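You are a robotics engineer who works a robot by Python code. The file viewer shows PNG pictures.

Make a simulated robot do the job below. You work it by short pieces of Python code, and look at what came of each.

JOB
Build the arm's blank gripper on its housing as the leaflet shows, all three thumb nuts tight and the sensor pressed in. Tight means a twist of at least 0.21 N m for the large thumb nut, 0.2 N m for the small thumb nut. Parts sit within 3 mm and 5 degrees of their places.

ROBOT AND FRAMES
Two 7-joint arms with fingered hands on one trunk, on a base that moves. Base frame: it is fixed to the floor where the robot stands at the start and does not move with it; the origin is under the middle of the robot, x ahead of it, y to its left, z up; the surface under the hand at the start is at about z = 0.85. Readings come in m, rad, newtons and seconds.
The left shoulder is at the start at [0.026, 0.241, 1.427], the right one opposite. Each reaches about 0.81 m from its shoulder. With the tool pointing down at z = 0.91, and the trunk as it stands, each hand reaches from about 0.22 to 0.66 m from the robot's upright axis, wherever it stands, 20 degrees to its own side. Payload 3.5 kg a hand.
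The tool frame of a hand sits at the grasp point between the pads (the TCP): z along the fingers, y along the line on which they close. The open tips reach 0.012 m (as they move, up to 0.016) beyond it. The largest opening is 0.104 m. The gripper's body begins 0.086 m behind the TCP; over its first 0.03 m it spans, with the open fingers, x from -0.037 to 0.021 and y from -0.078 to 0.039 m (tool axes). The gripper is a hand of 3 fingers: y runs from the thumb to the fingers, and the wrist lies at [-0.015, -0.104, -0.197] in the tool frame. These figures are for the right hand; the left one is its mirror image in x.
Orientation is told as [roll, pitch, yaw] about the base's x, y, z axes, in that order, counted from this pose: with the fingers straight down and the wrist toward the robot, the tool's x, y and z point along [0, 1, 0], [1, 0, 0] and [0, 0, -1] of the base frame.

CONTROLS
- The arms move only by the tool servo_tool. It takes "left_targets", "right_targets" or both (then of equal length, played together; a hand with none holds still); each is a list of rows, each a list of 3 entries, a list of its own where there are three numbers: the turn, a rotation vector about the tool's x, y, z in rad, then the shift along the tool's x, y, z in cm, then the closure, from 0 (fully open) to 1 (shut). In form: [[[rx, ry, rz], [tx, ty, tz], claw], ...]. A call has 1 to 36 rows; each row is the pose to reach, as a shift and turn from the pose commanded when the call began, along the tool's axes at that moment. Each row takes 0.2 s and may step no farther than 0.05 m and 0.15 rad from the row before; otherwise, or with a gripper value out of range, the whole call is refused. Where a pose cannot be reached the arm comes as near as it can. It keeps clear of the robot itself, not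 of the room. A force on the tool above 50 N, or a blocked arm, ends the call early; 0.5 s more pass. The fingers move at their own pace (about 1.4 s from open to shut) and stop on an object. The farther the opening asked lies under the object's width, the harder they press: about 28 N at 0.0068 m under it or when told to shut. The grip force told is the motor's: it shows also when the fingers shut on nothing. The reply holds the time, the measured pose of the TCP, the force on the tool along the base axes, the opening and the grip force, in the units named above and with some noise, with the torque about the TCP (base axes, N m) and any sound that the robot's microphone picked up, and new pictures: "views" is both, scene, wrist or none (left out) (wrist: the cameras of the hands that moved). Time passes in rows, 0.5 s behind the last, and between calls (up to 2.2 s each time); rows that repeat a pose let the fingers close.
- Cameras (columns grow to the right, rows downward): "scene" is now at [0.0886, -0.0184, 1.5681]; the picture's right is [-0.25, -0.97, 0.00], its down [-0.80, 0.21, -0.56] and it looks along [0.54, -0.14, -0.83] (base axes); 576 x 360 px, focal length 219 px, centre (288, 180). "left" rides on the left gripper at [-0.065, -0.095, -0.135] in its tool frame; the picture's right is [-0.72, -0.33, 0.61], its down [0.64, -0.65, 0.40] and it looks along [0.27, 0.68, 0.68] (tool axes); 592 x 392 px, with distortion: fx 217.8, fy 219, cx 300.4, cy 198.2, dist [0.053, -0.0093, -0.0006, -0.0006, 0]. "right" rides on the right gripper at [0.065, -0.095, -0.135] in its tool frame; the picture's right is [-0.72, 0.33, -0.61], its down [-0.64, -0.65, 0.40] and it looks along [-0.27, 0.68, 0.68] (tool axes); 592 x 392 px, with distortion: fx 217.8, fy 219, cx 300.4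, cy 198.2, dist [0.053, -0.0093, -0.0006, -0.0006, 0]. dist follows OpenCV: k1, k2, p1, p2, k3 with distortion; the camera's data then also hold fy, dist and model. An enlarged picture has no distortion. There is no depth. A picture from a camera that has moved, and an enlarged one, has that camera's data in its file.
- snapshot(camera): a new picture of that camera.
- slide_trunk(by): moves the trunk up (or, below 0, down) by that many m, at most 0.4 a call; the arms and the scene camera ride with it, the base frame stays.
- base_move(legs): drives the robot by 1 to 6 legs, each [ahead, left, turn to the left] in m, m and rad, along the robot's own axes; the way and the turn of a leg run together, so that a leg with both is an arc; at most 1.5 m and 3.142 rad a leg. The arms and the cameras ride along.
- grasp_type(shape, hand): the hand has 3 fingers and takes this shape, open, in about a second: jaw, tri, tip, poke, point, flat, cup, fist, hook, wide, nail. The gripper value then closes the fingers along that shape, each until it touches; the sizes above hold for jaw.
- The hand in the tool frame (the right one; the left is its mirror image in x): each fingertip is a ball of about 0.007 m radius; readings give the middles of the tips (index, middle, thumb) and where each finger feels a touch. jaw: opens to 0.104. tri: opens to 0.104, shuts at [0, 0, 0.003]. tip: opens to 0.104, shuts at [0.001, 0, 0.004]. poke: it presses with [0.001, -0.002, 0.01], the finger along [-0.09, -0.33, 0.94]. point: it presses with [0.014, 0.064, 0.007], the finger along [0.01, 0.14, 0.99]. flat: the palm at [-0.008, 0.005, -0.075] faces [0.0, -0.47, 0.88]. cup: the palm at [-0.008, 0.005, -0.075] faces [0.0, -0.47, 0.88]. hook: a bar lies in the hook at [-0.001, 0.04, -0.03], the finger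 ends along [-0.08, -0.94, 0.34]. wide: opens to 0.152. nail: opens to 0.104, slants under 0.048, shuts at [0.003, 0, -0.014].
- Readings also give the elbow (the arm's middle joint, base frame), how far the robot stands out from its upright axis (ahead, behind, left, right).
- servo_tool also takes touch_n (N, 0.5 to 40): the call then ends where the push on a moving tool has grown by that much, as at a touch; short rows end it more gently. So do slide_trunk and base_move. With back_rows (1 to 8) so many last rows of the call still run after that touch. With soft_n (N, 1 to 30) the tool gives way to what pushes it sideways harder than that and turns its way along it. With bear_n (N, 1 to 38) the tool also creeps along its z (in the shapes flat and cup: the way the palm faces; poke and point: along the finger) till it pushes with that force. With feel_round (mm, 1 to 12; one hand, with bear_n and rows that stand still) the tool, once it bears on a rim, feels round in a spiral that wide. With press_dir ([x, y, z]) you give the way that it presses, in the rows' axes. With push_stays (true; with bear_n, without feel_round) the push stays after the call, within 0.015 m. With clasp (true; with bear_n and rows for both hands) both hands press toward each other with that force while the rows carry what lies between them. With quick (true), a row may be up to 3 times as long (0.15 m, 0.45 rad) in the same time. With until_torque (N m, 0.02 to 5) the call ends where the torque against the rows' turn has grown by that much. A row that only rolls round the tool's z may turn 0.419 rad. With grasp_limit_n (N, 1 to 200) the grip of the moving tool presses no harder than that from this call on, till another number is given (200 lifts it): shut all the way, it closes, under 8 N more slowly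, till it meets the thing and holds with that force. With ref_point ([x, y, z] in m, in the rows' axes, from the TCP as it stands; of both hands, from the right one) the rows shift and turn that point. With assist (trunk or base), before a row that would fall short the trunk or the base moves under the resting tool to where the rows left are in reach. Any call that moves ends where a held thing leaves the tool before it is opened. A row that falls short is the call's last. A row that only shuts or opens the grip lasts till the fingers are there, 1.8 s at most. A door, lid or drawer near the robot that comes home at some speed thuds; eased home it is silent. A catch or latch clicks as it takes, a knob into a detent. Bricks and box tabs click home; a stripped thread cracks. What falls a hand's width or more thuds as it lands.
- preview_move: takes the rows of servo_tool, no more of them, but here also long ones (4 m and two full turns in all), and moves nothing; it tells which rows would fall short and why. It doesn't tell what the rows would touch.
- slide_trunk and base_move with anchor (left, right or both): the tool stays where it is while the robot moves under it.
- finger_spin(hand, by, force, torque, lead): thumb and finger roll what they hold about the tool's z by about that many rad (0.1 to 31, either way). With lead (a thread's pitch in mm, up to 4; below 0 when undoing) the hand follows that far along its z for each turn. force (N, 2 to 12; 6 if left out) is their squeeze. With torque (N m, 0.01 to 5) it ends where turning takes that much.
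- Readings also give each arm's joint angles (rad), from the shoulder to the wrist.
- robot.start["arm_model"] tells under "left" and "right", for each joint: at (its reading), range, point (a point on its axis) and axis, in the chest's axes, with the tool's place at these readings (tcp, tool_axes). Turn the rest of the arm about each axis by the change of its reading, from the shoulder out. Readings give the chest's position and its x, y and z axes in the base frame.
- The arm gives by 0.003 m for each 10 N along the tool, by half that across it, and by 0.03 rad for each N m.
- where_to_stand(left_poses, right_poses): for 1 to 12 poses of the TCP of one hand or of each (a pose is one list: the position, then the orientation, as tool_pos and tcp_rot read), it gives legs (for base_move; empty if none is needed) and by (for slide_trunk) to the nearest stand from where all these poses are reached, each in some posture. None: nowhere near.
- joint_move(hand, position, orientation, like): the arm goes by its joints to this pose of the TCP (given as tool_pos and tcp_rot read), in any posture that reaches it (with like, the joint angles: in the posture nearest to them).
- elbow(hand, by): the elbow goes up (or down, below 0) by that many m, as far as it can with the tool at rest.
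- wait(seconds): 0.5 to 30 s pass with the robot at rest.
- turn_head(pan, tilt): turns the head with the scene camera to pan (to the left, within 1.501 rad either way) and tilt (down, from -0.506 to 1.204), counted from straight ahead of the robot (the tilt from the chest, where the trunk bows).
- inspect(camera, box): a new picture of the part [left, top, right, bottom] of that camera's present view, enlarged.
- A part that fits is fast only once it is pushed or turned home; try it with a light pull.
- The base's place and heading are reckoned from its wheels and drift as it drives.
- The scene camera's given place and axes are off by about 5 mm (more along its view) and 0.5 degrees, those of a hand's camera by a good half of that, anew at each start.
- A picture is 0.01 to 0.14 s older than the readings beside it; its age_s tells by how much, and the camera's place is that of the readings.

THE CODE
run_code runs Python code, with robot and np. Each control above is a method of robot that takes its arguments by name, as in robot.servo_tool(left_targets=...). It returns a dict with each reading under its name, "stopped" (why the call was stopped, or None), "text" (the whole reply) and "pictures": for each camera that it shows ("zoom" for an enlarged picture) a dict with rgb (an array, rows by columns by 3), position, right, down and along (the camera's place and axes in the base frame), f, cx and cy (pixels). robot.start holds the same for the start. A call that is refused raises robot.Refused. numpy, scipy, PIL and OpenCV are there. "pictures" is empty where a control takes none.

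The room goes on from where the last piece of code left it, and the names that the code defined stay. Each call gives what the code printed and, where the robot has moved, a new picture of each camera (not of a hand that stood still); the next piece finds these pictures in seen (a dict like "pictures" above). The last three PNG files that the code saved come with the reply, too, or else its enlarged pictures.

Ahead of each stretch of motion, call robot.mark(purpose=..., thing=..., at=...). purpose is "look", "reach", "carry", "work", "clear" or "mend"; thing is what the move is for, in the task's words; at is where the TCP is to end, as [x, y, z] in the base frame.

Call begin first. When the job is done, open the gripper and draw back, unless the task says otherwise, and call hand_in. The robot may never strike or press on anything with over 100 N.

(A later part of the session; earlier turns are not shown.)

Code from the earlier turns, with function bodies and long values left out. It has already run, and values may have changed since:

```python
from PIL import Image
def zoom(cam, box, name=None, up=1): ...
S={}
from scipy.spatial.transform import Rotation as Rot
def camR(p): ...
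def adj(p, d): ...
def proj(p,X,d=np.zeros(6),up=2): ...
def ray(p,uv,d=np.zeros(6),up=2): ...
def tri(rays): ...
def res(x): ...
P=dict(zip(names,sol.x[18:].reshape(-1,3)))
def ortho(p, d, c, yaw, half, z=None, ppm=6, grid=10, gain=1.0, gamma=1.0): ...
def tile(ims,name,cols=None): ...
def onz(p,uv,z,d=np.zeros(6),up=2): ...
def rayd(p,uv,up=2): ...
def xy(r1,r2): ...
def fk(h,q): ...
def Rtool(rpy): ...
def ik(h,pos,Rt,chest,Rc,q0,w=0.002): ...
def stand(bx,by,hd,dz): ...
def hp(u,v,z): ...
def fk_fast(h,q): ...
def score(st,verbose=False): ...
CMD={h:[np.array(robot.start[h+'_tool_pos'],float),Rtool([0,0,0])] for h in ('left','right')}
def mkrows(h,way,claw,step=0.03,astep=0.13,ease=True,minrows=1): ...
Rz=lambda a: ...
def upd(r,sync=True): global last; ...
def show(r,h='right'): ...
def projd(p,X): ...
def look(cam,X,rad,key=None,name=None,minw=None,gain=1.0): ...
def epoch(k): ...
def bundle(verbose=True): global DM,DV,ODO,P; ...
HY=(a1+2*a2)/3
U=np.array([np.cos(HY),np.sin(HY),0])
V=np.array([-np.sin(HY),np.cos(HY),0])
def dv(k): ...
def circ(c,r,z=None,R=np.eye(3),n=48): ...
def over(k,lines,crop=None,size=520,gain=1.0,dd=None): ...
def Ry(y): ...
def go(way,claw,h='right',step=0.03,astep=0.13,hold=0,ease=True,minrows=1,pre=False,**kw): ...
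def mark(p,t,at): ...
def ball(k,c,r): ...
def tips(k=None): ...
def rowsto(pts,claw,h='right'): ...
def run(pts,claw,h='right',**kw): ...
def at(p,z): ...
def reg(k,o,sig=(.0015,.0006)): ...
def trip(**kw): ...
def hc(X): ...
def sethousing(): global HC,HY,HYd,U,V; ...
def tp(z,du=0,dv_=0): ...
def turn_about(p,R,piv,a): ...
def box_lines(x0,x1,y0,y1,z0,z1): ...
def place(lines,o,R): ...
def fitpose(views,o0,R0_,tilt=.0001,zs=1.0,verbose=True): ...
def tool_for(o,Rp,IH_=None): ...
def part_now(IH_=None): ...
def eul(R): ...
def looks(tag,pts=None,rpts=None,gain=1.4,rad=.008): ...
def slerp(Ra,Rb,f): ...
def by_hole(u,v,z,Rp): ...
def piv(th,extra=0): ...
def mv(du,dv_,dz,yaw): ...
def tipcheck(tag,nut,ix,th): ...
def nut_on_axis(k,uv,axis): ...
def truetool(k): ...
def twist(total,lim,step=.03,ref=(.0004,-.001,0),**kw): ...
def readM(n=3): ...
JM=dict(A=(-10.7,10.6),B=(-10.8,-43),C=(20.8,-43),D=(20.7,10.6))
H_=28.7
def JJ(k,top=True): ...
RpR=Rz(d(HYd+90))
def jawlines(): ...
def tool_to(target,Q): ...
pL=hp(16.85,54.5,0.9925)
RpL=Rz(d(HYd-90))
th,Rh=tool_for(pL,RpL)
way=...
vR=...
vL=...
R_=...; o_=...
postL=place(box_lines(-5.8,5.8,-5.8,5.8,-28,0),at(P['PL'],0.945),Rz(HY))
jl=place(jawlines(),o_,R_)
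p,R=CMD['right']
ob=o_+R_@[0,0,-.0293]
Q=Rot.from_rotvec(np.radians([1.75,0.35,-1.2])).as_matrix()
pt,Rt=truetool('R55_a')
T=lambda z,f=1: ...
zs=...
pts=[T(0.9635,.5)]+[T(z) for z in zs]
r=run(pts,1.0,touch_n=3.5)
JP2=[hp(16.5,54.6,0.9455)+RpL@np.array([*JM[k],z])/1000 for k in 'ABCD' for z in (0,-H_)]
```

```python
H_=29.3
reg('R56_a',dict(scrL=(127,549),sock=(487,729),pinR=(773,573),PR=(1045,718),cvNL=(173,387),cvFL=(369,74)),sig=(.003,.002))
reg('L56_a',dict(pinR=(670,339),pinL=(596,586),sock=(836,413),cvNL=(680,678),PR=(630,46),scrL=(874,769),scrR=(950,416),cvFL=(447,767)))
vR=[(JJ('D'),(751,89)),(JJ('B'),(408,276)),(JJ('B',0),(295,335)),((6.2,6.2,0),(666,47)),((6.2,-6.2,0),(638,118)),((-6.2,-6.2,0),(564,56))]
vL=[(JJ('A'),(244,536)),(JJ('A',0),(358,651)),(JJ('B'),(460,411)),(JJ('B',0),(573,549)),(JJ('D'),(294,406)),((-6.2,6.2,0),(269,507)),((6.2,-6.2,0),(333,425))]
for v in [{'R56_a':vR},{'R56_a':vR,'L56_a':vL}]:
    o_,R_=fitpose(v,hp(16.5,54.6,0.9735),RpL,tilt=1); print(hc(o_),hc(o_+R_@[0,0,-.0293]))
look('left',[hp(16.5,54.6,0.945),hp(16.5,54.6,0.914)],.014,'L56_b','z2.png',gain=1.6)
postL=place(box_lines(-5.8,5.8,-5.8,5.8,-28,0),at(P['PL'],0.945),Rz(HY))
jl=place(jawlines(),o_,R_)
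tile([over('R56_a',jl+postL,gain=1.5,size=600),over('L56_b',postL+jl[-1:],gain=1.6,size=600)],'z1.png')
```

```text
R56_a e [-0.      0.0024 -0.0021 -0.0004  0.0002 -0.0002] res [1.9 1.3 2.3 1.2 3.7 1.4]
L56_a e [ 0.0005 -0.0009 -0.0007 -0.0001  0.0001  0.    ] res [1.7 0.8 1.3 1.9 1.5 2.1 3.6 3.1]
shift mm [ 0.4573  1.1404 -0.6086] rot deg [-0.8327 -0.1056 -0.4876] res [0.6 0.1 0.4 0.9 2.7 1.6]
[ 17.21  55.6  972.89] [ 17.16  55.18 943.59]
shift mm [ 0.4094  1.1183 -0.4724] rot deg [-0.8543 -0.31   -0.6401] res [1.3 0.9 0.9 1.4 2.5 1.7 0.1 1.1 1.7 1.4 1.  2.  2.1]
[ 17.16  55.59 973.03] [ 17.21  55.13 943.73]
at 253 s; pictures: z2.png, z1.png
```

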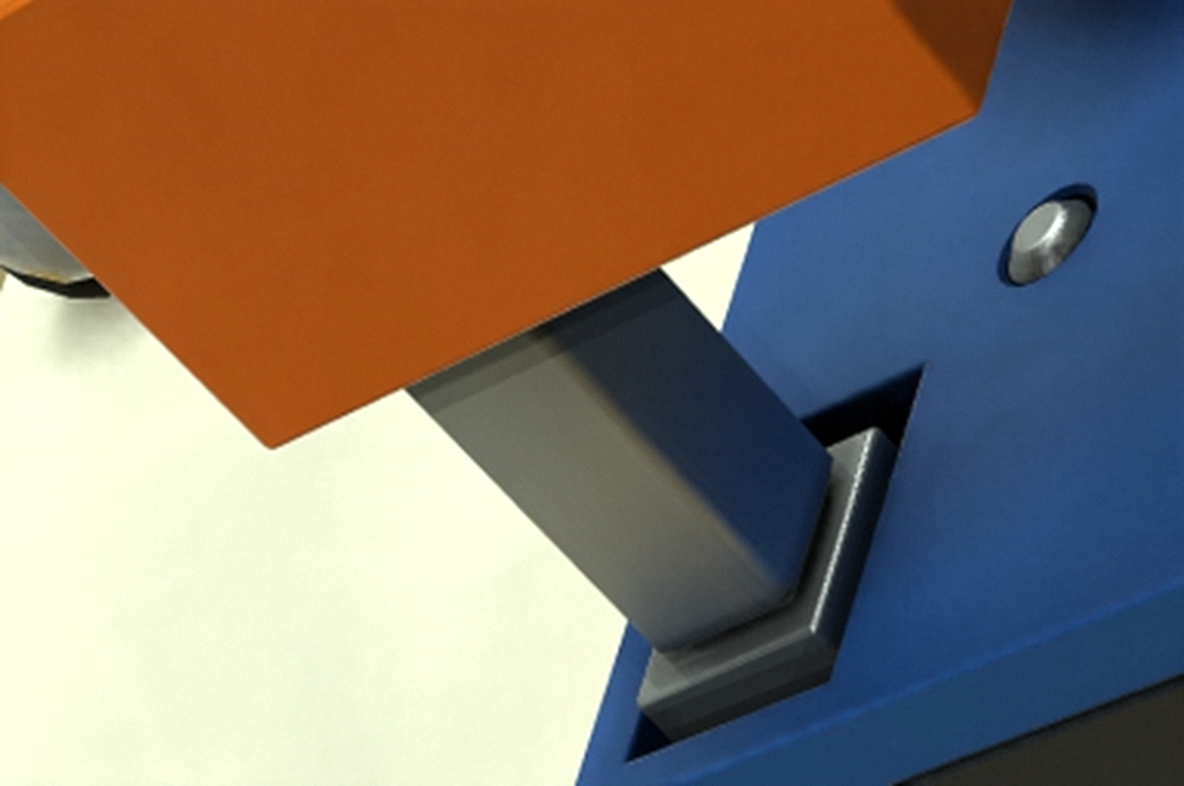

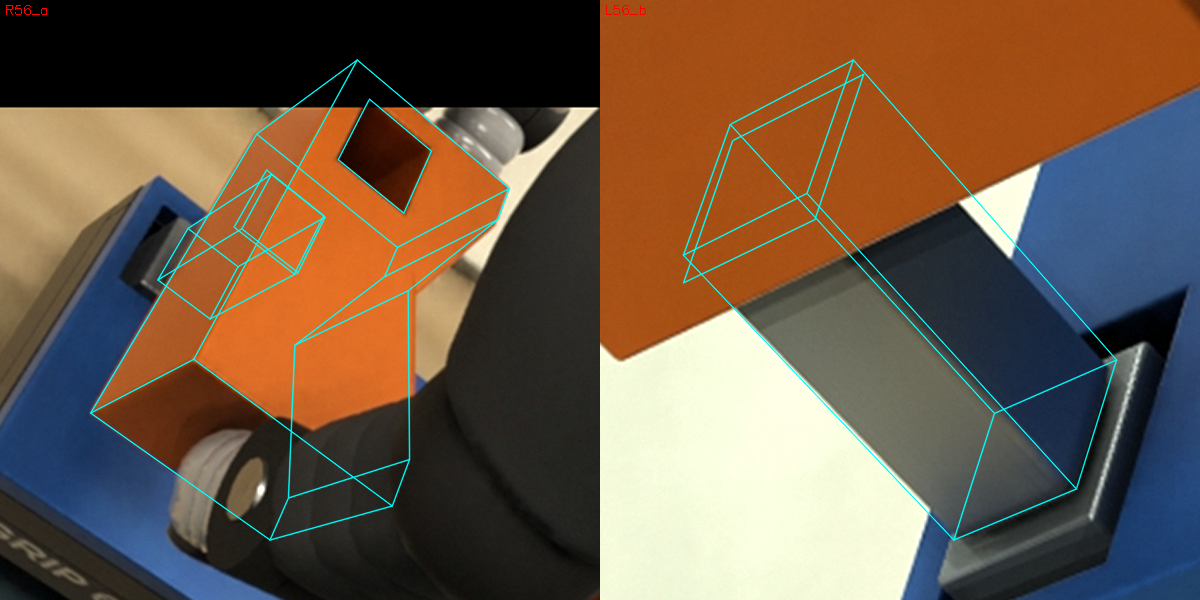

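```python
p,R=CMD['right']
ob=o_+R_@[0,0,-.0293]
Q=Rot.from_rotvec(np.radians([0.75,0.25,0.6])).as_matrix()
pt,Rt=truetool('R56_a')
T=lambda z,f=1: tool_to(hp(16.5,54.55,z),Rot.from_rotvec(f*Rot.from_matrix(Q).as_rotvec()).as_matrix())
zs=[0.9442,0.9440]+list(0.944-np.arange(1,6)*0.0009)+list(0.9395-np.arange(1,8)*0.0029)+list(0.9192-np.arange(1,6)*0.0012)
r=run([T(z) for z in zs],1.0,touch_n=3.5)
print(ob[2]-(p[2]-CMD['right'][0][2]))
look('right',JP2+[P['sock'],P['scrL'],P['pinL'],P['NL'],P['PR']],.006,'R57_a','z1.png',gain=1.5)
look('left',JP2+[P['PL'],P['pinL'],P['sock'],P['cvNL'],P['PR']],.006,'L57_a','z2.png',gain=1.5)
```

```text
t 257.8 stop stopped in row 19 (right hand): the force on the tool changed by as much as was asked; the commanded pose now lies on the row's line, as far along as the tool got pos [0.4252, -0.0046, 0.9368] rot [ 2.18 -0.23 14.44] F [-0.1, -0.6, 1.3] M [-0.03, -0.02, 0.01] gap 0.0467 grip 12.4
   | right_touch: [[0.0061, 0.0241, 0.0042], [-0.01, 0.0246, 0.0053], [0.0001, -0.0294, 0.0034]]
   | right joints allow a turn about the tool's z of: [0.524, -4.538]
   | stopped in row 19 (right hand): the force on the tool changed by as much as was asked; the commanded pose now lies on the row's line, as far along as the tool got
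0.9174313310608045
at 258 s; pictures: scene, right, z1.png, z2.png
```

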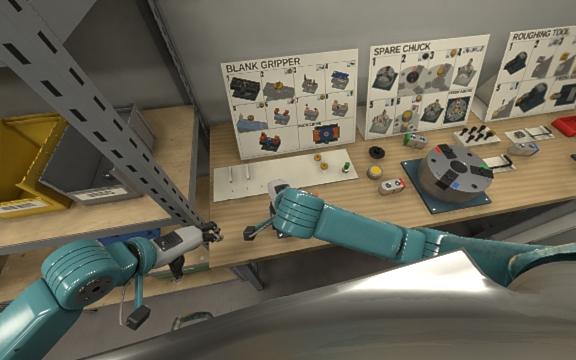

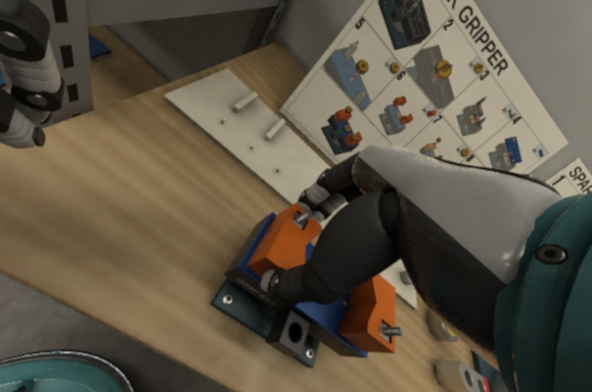

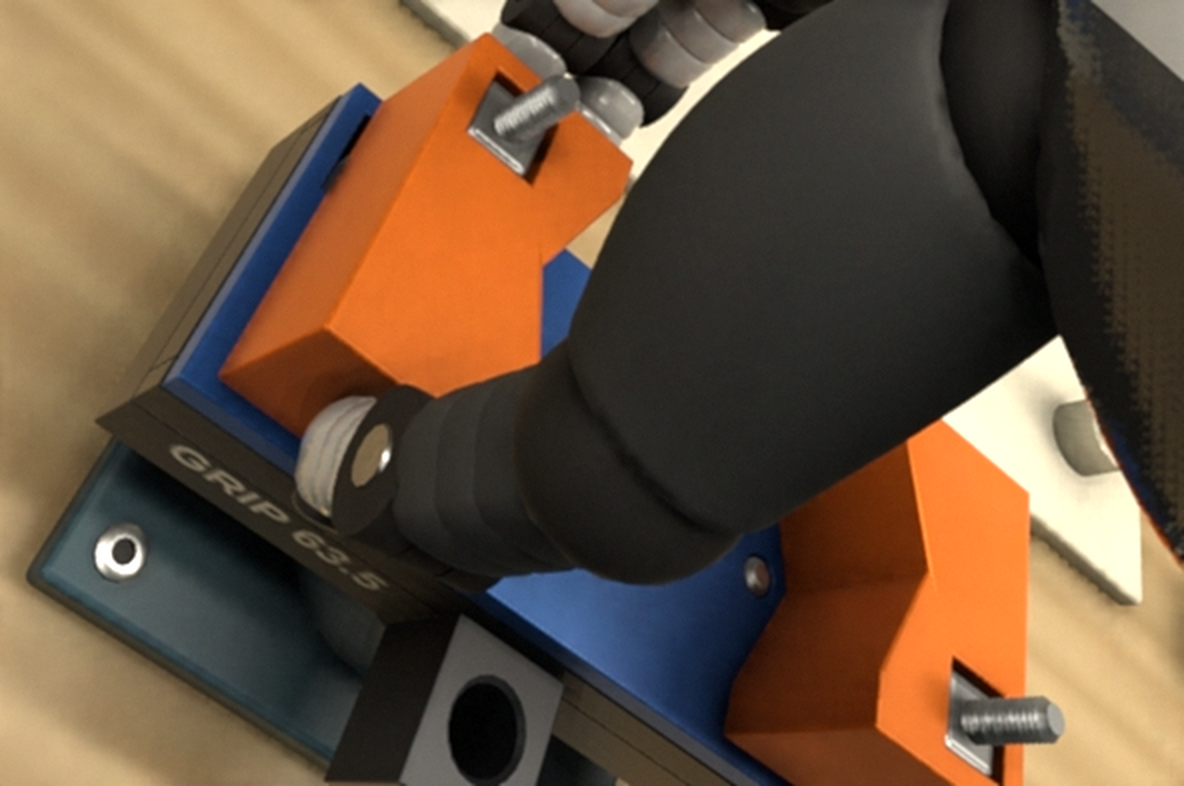

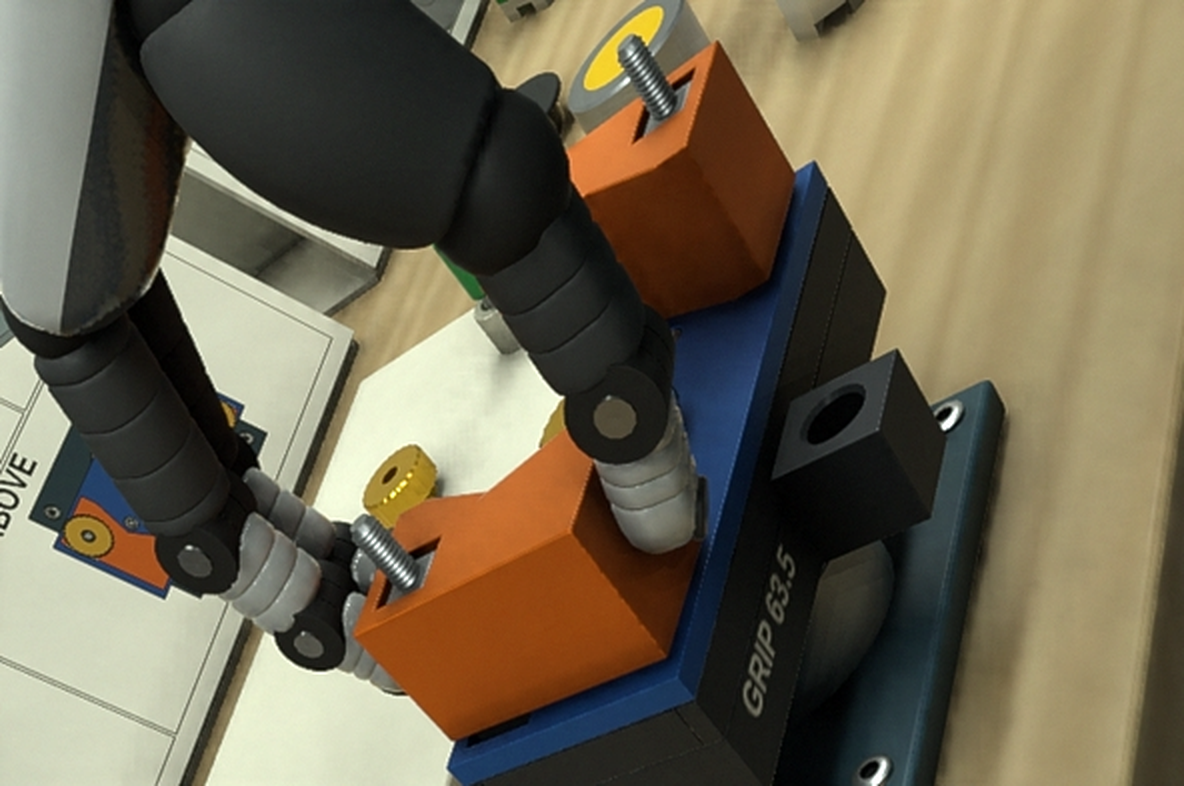

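```python
p,R=CMD['right']
mark('clear','orange jaw (left)',p+[0,0,.045])
r=run([(p,R)],0.37)
gB=at(P['nutB'],0.8722)
mark('reach','small thumb nut (left)',gB)
way=[(p+[0,0,0.043],Ry(16)),(np.array([0.480,-0.045,0.985]),Ry(35)),(np.array([0.590,-0.120,0.960]),Ry(70)),(at(gB,0.925),Ry(80))]
r=go(way,0.37,pre=True,step=.035)
r=upd(robot.grasp_type(shape='tip',hand='right')); show(r)
look('right',[P['nutB'],P['nutA']],.02,'R58_a','z1.png',gain=1.3)
look('scene',[P['PL'],P['PR'],P['sock'],P['FR'],P['NL'],P['PL']+U*.015,P['PR']+U*.045-V*.012],.010,'S58_h','z2.png',gain=1.4)
look('scene',[P['nutB'],P['nutA'],P['sens']],.02,'S58_a','z3.png',gain=1.2)
look('left',[P['nutB'],P['nutA'],P['sens']],.02,'L58_a')
look('left',[P['PL'],P['PR'],P['sock'],P['FR'],P['NL']],.008,'L58_h')
```

```text
t 258.9 stop None pos [0.4252, -0.0046, 0.9365] rot [ 2.18 -0.11 14.44] F [0.7, -0.9, 0.3] M [-0.03, -0.01, -0.04] gap 0.0672 grip 0.1
   | right joints allow a turn about the tool's z of: [0.524, -4.538]
t 261.7 stop None pos [0.6255, -0.1399, 0.925] rot [ 0.23 -0.52 79.93] F [-0.5, -0.3, 0.1] M [-0.01, 0.02, 0.02] gap 0.0667 grip 0.1
   | right joints allow a turn about the tool's z of: [3.665, -1.047]
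t 262.6 stop None pos [0.6254, -0.1394, 0.9253] rot [ 0.23 -0.4  80.39] F [-0.7, 0.5, 0.1] M [-0.01, -0.04, 0.0] gap 0.0945 grip 0.1
at 265 s; pictures: scene, right, z1.png, z2.png, z3.png
```

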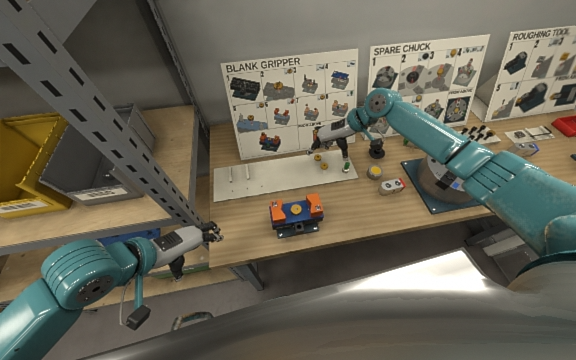

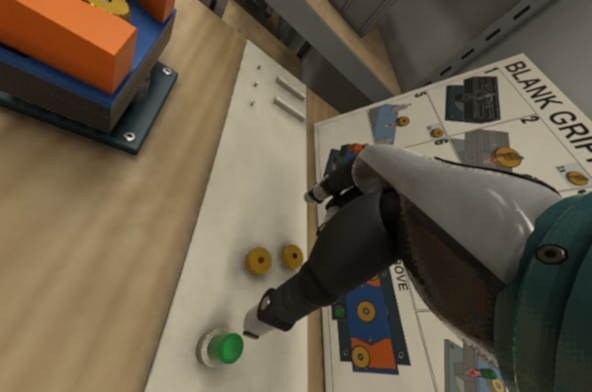

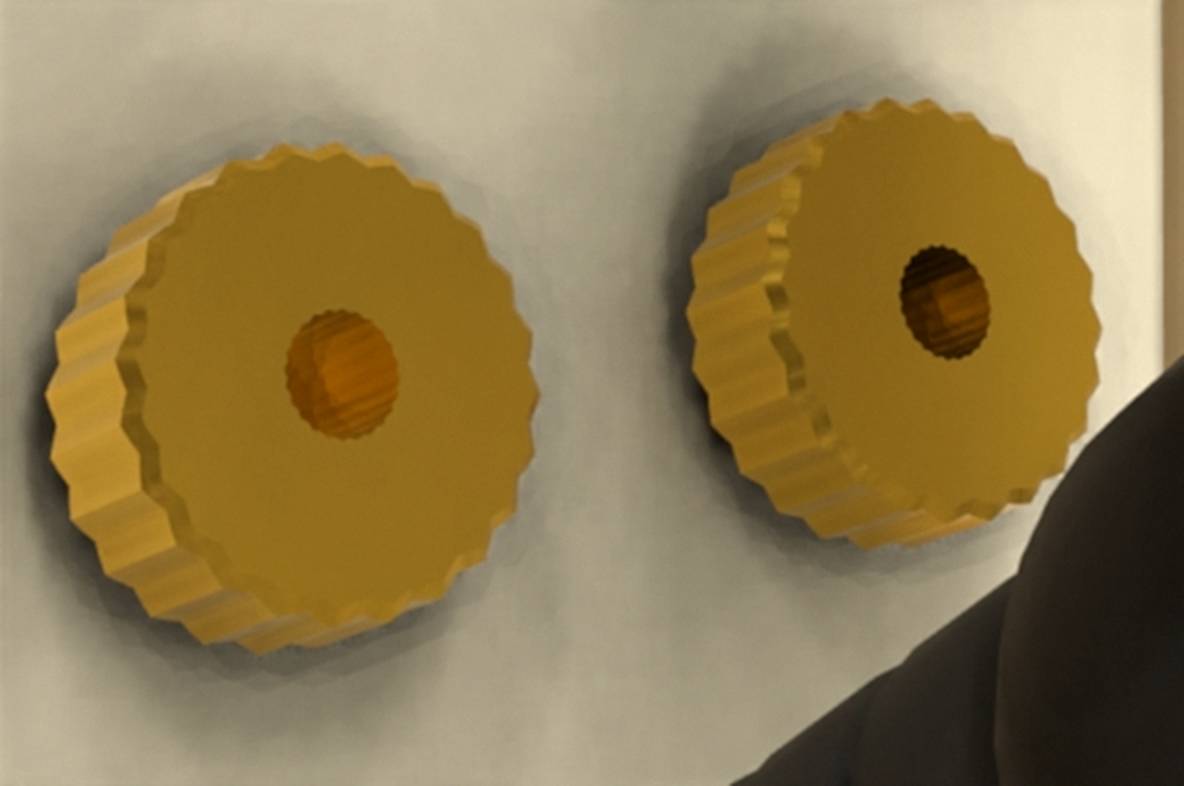

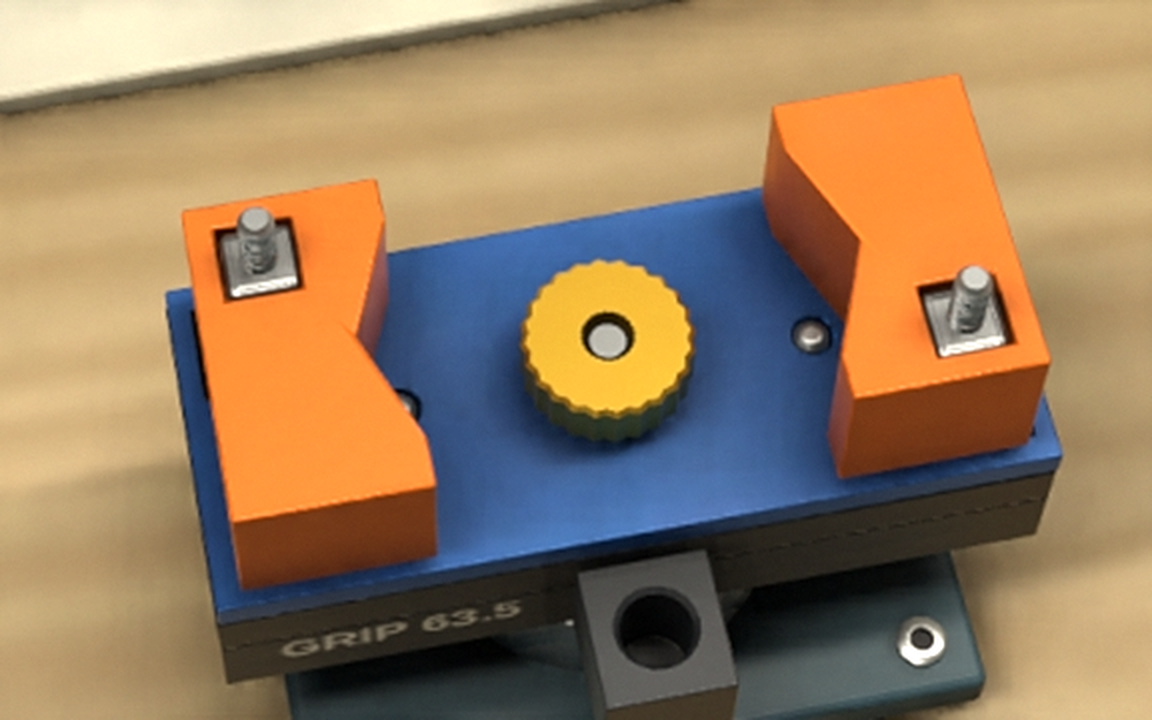

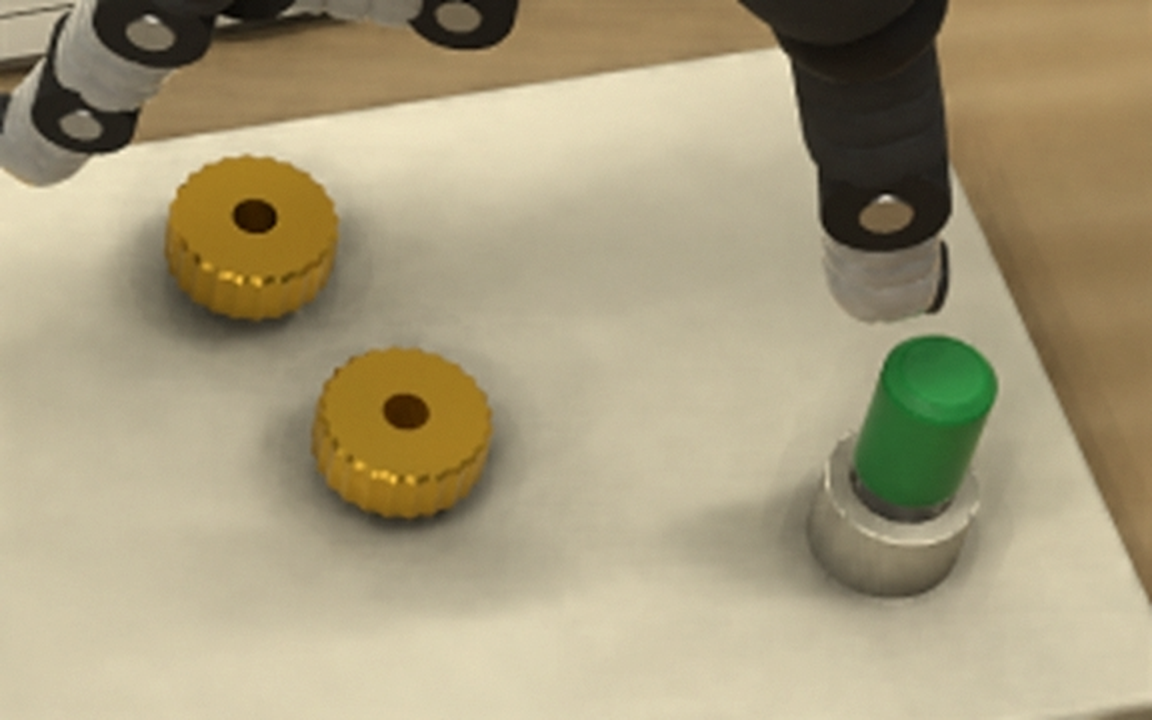

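```python
reg('S58_h',dict(pinR=(811,336),scrR=(921,640),stud=(606,340),sock=(657,627)))
P['PR']=onz(S['S58_h'],(975,279),0.9583,dv('S58_h')); P['PL']=onz(S['S58_h'],(255,221),0.9581,dv('S58_h')); print(hc(P['PR']),hc(P['PL']))
oJR,RJR=fitpose({'S58_h':[(JJ('C'),(774,108)),(JJ('B'),(960,74)),(JJ('A'),(1050,363)),(JJ('D'),(853,396)),(JJ('D',0),(840,478)),(JJ('A',0),(1028,445))]},hp(-16,-54,.9455),RpR,zs=.0005); print(hc(oJR))
oJL,RJL=fitpose({'S58_h':[(JJ('A'),(183,212)),(JJ('D'),(376,179)),(JJ('B'),(231,521)),(JJ('C'),(434,487)),(JJ('B',0),(242,589)),(JJ('C',0),(437,555))]},hp(16,54,.9455),RpL,zs=.0005); print(hc(oJL))
for n,uv,z in [('nutB',(406,411),.8715),('nutA',(255,216),.8715),('sens',(939,373),.8978)]:
    X=onz(S['S58_a'],uv,z,dv('S58_a')); print(n,X,P[n])
print(onz(S['R58_a'],(342,374),.8715,dv('R58_a')),onz(S['R58_a'],(945,302),.8715,dv('R58_a')))
print(trip(R58_a=(342,374),S58_a=(406,411)),trip(R58_a=(945,302),S58_a=(255,216)))
look('right',[P['nutB'],P['nutA'],P['sens']],.016,'R58_b','z1.png',gain=1.3)
Image.fromarray(S['L58_a']['rgb']).resize((1184,786),Image.LANCZOS).save('z2.png')
print(r['right_fingertips'])
```

```text
S58_h e [ 0.0002  0.     -0.0001  0.      0.      0.    ] res [0.9 0.6 1.7 0.8]
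[-15.28 -54.   958.3 ] [ 16.24  53.81 958.1 ]
shift mm [ 0.5162  0.1296 -0.022 ] rot deg [-0.0001  0.0001 -0.0481] res [2.1 0.3 2.3 5.  0.7 2.4]
[-15.47 -53.99 945.48]
shift mm [ 0.1557 -0.0543 -0.0127] rot deg [-0.     -0.0001 -0.5056] res [0.4 1.  2.8 4.1 2.5 2.3]
[ 16.14  53.91 945.49]
nutB [ 0.6256 -0.1432  0.8715] [ 0.6254 -0.1432  0.8715]
nutA [ 0.6614 -0.1224  0.8715] [ 0.6613 -0.1223  0.8714]
sens [ 0.6151 -0.2131  0.8978] [ 0.6143 -0.2132  0.8978]
[ 0.6269 -0.1429  0.8715] [ 0.6627 -0.1222  0.8715]
(array([ 0.6265, -0.1431,  0.8711]), [9.9, 3.6]) (array([ 0.6623, -0.1224,  0.8712]), [9.3, 3.7])
[[0.0, 0.056, 0.0026], [-0.0086, -0.0033, -0.0427], [-0.0003, -0.0589, 0.0019]]
at 267 s; pictures: z1.png, z2.png
```

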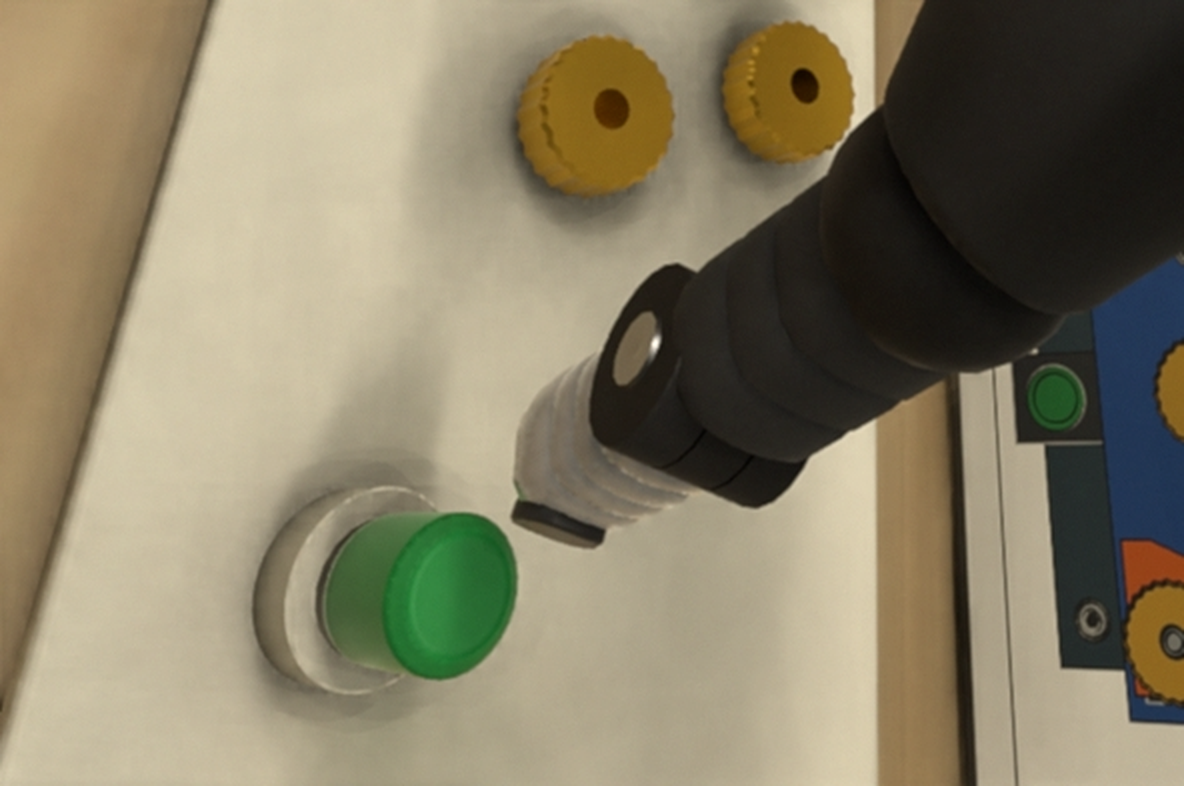

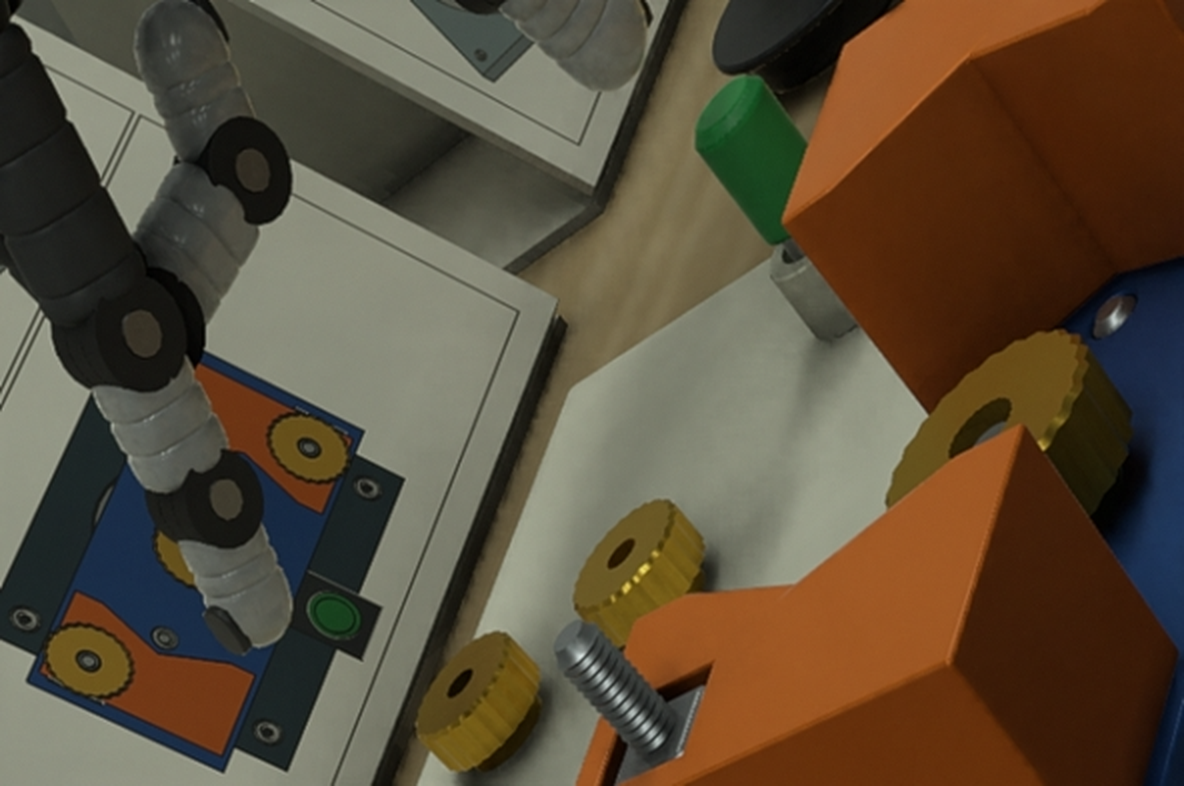

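```python
P['sens']=np.array([0.6149,-0.2131,0.8978]); P['nutB']=np.array([0.6256,-0.1432,0.8715]); P['nutA']=np.array([0.6614,-0.1224,0.8715])
reg('R58_b',dict(nutB=(611,108),nutA=(805,86),sens=(456,593)),sig=(.003,.002))
p,R=CMD['right']; pt,Rt=truetool('R58_b'); print('true-reading',(pt-p)*1000)
Rg=Ry(80); CP=np.array([0.0004,-0.001,0])
tg=at(P['nutB'],0.8722)-Rg@CP-(pt-p)
print((tg-p)*1000)
zs=[p[2]-0.002,p[2]-0.005,p[2]-0.010]+list(np.linspace(p[2]-0.018,tg[2]+0.004,6))+[tg[2]+0.0015,tg[2],tg[2]]
pts=[(at(p+(tg-p)*min(1,(i+1)/4),z),slerp(R,Rg,min(1,(i+1)/4)) if 0 else Rg) for i,z in enumerate(zs)]
r=run(pts,0.65,touch_n=3); print(r['right_fingertips'])
look('right',[P['nutB']],.026,'R59_a','z1.png',gain=1.4); look('scene',[P['nutB']],.03,'S59_a','z2.png',gain=1.3); look('left',[P['nutB']],.03,'L59_a','z3.png',gain=1.5)
```

```text
R58_b e [-0.0001  0.0005  0.0003 -0.0013 -0.0001  0.0006] res [1.3 0.7 0.5]
true-reading [-0.7583  0.1919 -1.0635]
[  1.5259  -3.0765 -52.0365]
t 272.2 stop None pos [0.6267, -0.1437, 0.8721] rot [ 0.06  0.06 79.93] F [0.0, 0.6, -0.2] M [-0.01, 0.02, 0.0] gap 0.0365 grip 0.1
   | right joints allow a turn about the tool's z of: [3.316, -0.873]
[[0.0006, 0.0255, 0.0032], [-0.0092, -0.0041, -0.0478], [-0.0001, -0.0264, 0.0028]]
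at 272 s; pictures: scene, right, z1.png, z2.png, z3.png
```

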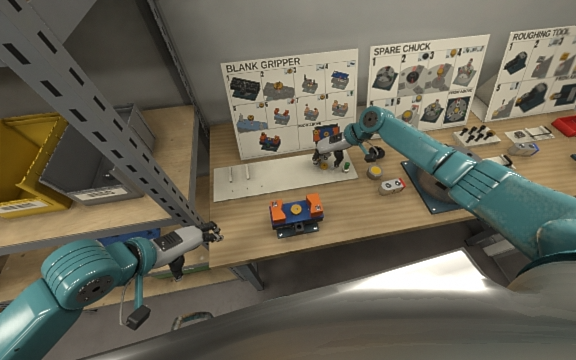

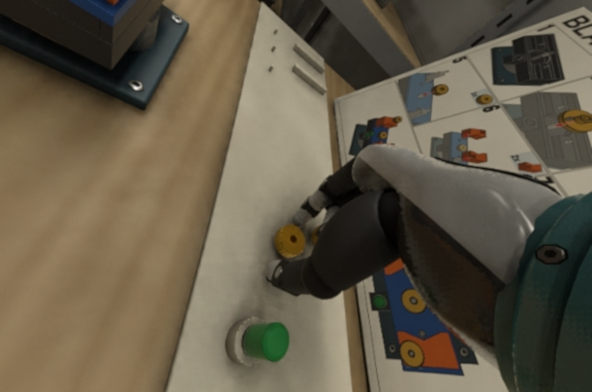

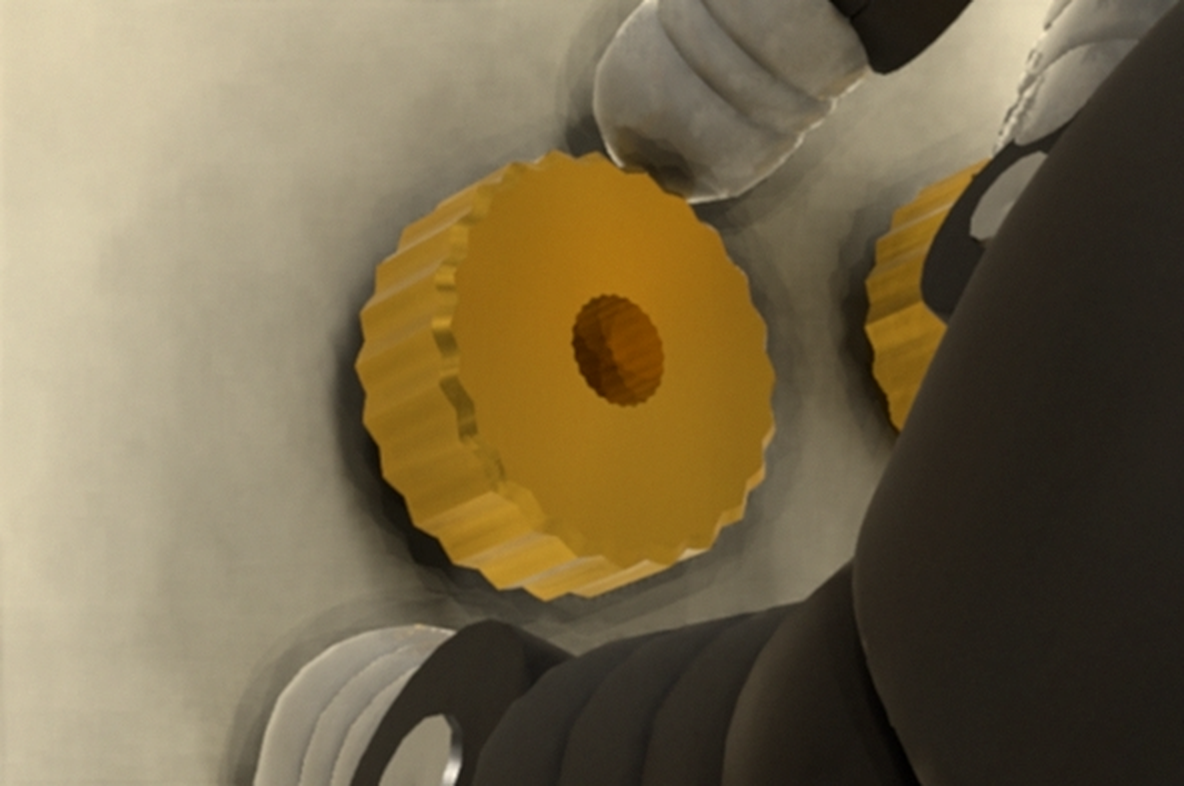

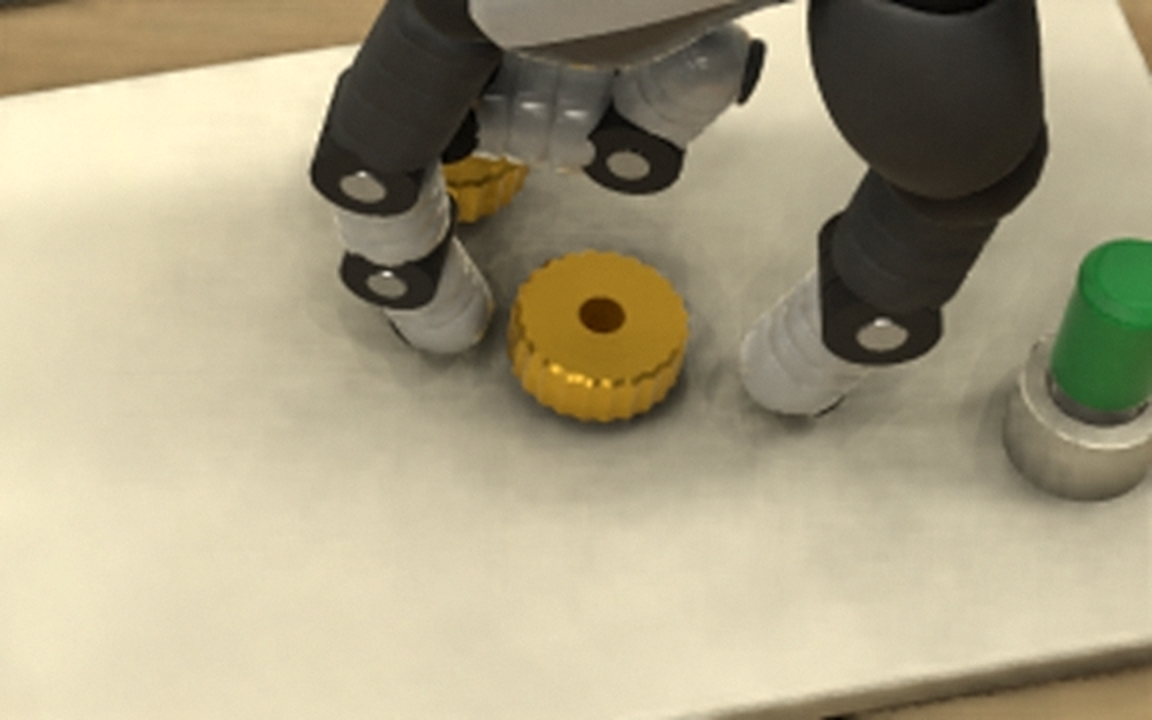

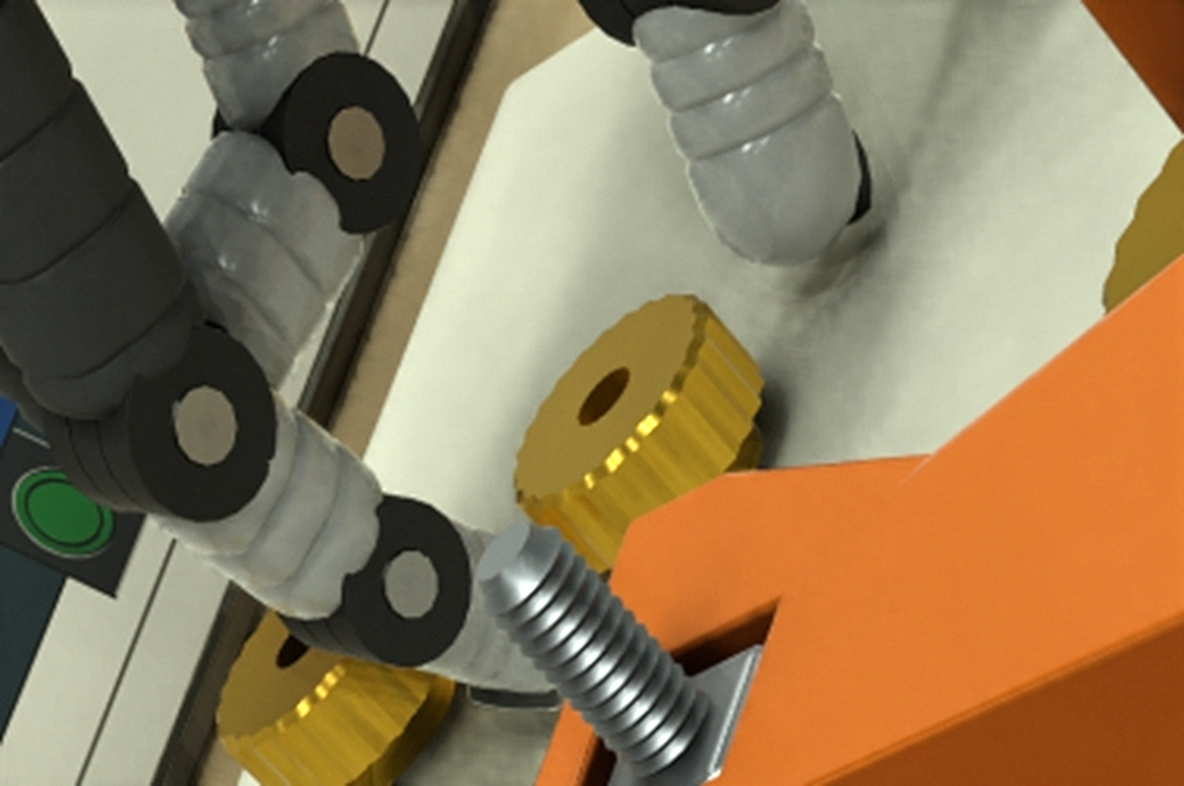

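```python
p,R=CMD['right']
for z in (0.8705,0.8715,0.8725):
    X=onz(S['R59_a'],(618,350),z,DM[2]); print(z,np.round(R.T@(X-p)*1000,2))
ix=onz(S['S59_a'],(444,305),0.869,dv('S59_a')); th_=onz(S['S59_a'],(792,364),0.869,dv('S59_a')); n_=onz(S['S59_a'],(602,314),0.8715,dv('S59_a'))
print(np.round(R.T@(ix-n_)*1000,1),np.round(R.T@(th_-n_)*1000,1))
X,e=trip(S59_a=(792,364),L59_a=(775,190)); print('thumb',np.round(R.T@(X-n_)*1000,1),e)
X,e=trip(S59_a=(602,314),L59_a=(603,396)); print('nut',X,e)
X=onz(S['R59_a'],(618,350),0.8715,DM[2])
ims=[over('R59_a',[circ(X,.0125),circ(X,.003),circ(X,.0125,z=X[2]-.010)],gain=1.4,size=600,dd=DM[2])]
pt=p+(P['nutB']-X)
tp=[pt+R@np.array(t) for t in (r['right_fingertips'][0],r['right_fingertips'][2])]
ims.append(over('S59_a',[ball('S59_a',t,.007) for t in tp]+[circ(n_,.0125)],gain=1.3,size=600))
tile(ims,'z1.png')
```

```text
0.8705 [-0.37  1.15  1.6 ]
0.8715 [0.1  0.43 0.6 ]
0.8725 [ 0.58 -0.28 -0.4 ]
[ 1.4 22.6  2.5] [  1.1 -28.1   2.5]
thumb [ -0.6 -27.9   4.2] [3.3, 4.9]
nut [ 0.6259 -0.1432  0.8711] [0.8, 1.2]
at 272 s; pictures: z1.png
```

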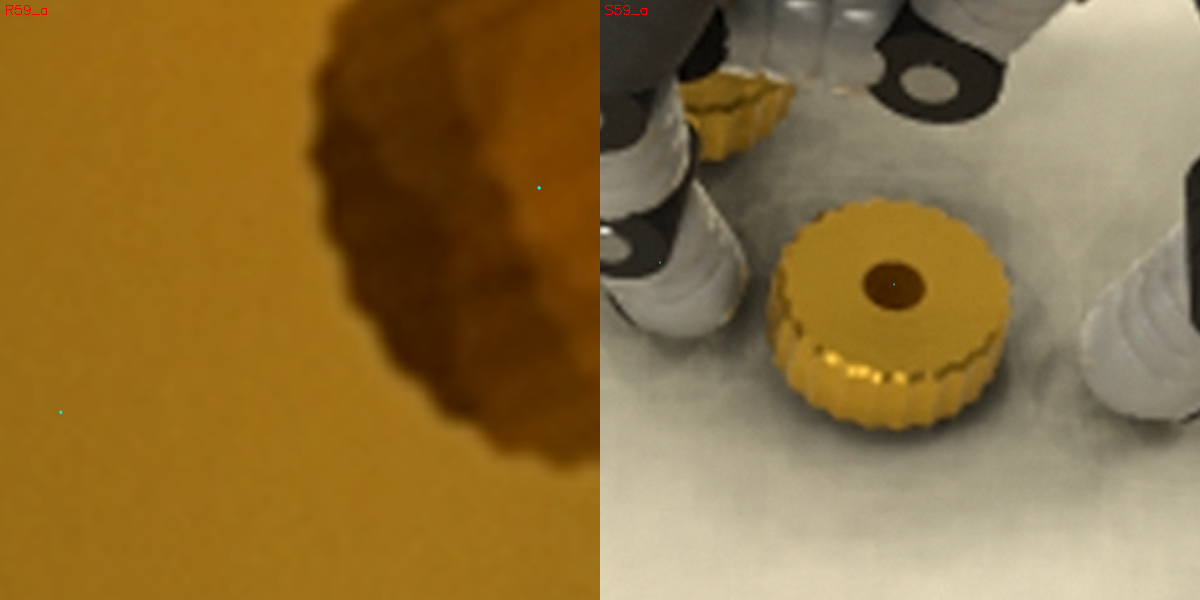

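```python
p,R=CMD['right']
q=p+R@np.array([0,0.0018,0])
r=run([(q,R)]*2,1.0,grasp_limit_n=7); print(r['right_fingertips'])
look('right',[P['nutB']],.026,'R60_a','z1.png',gain=1.4); look('scene',[P['nutB']],.03,'S60_a','z2.png',gain=1.3)
```

```text
t 273.1 stop None pos [0.6282, -0.1425, 0.8709] rot [ 0.06  0.06 80.04] F [-0.4, 0.7, 0.6] M [0.0, 0.01, 0.0] gap 0.0201 grip 2.7
   | right_touch: [[0.0015, 0.0152, 0.0082], -, [0.0015, -0.0124, 0.0034]]
   | right joints allow a turn about the tool's z of: [3.316, -0.698]
[[0.0011, 0.0173, 0.0048], [-0.0092, -0.0041, -0.0478], [-0.0005, -0.019, 0.003]]
at 273 s; pictures: scene, right, z1.png, z2.png
```

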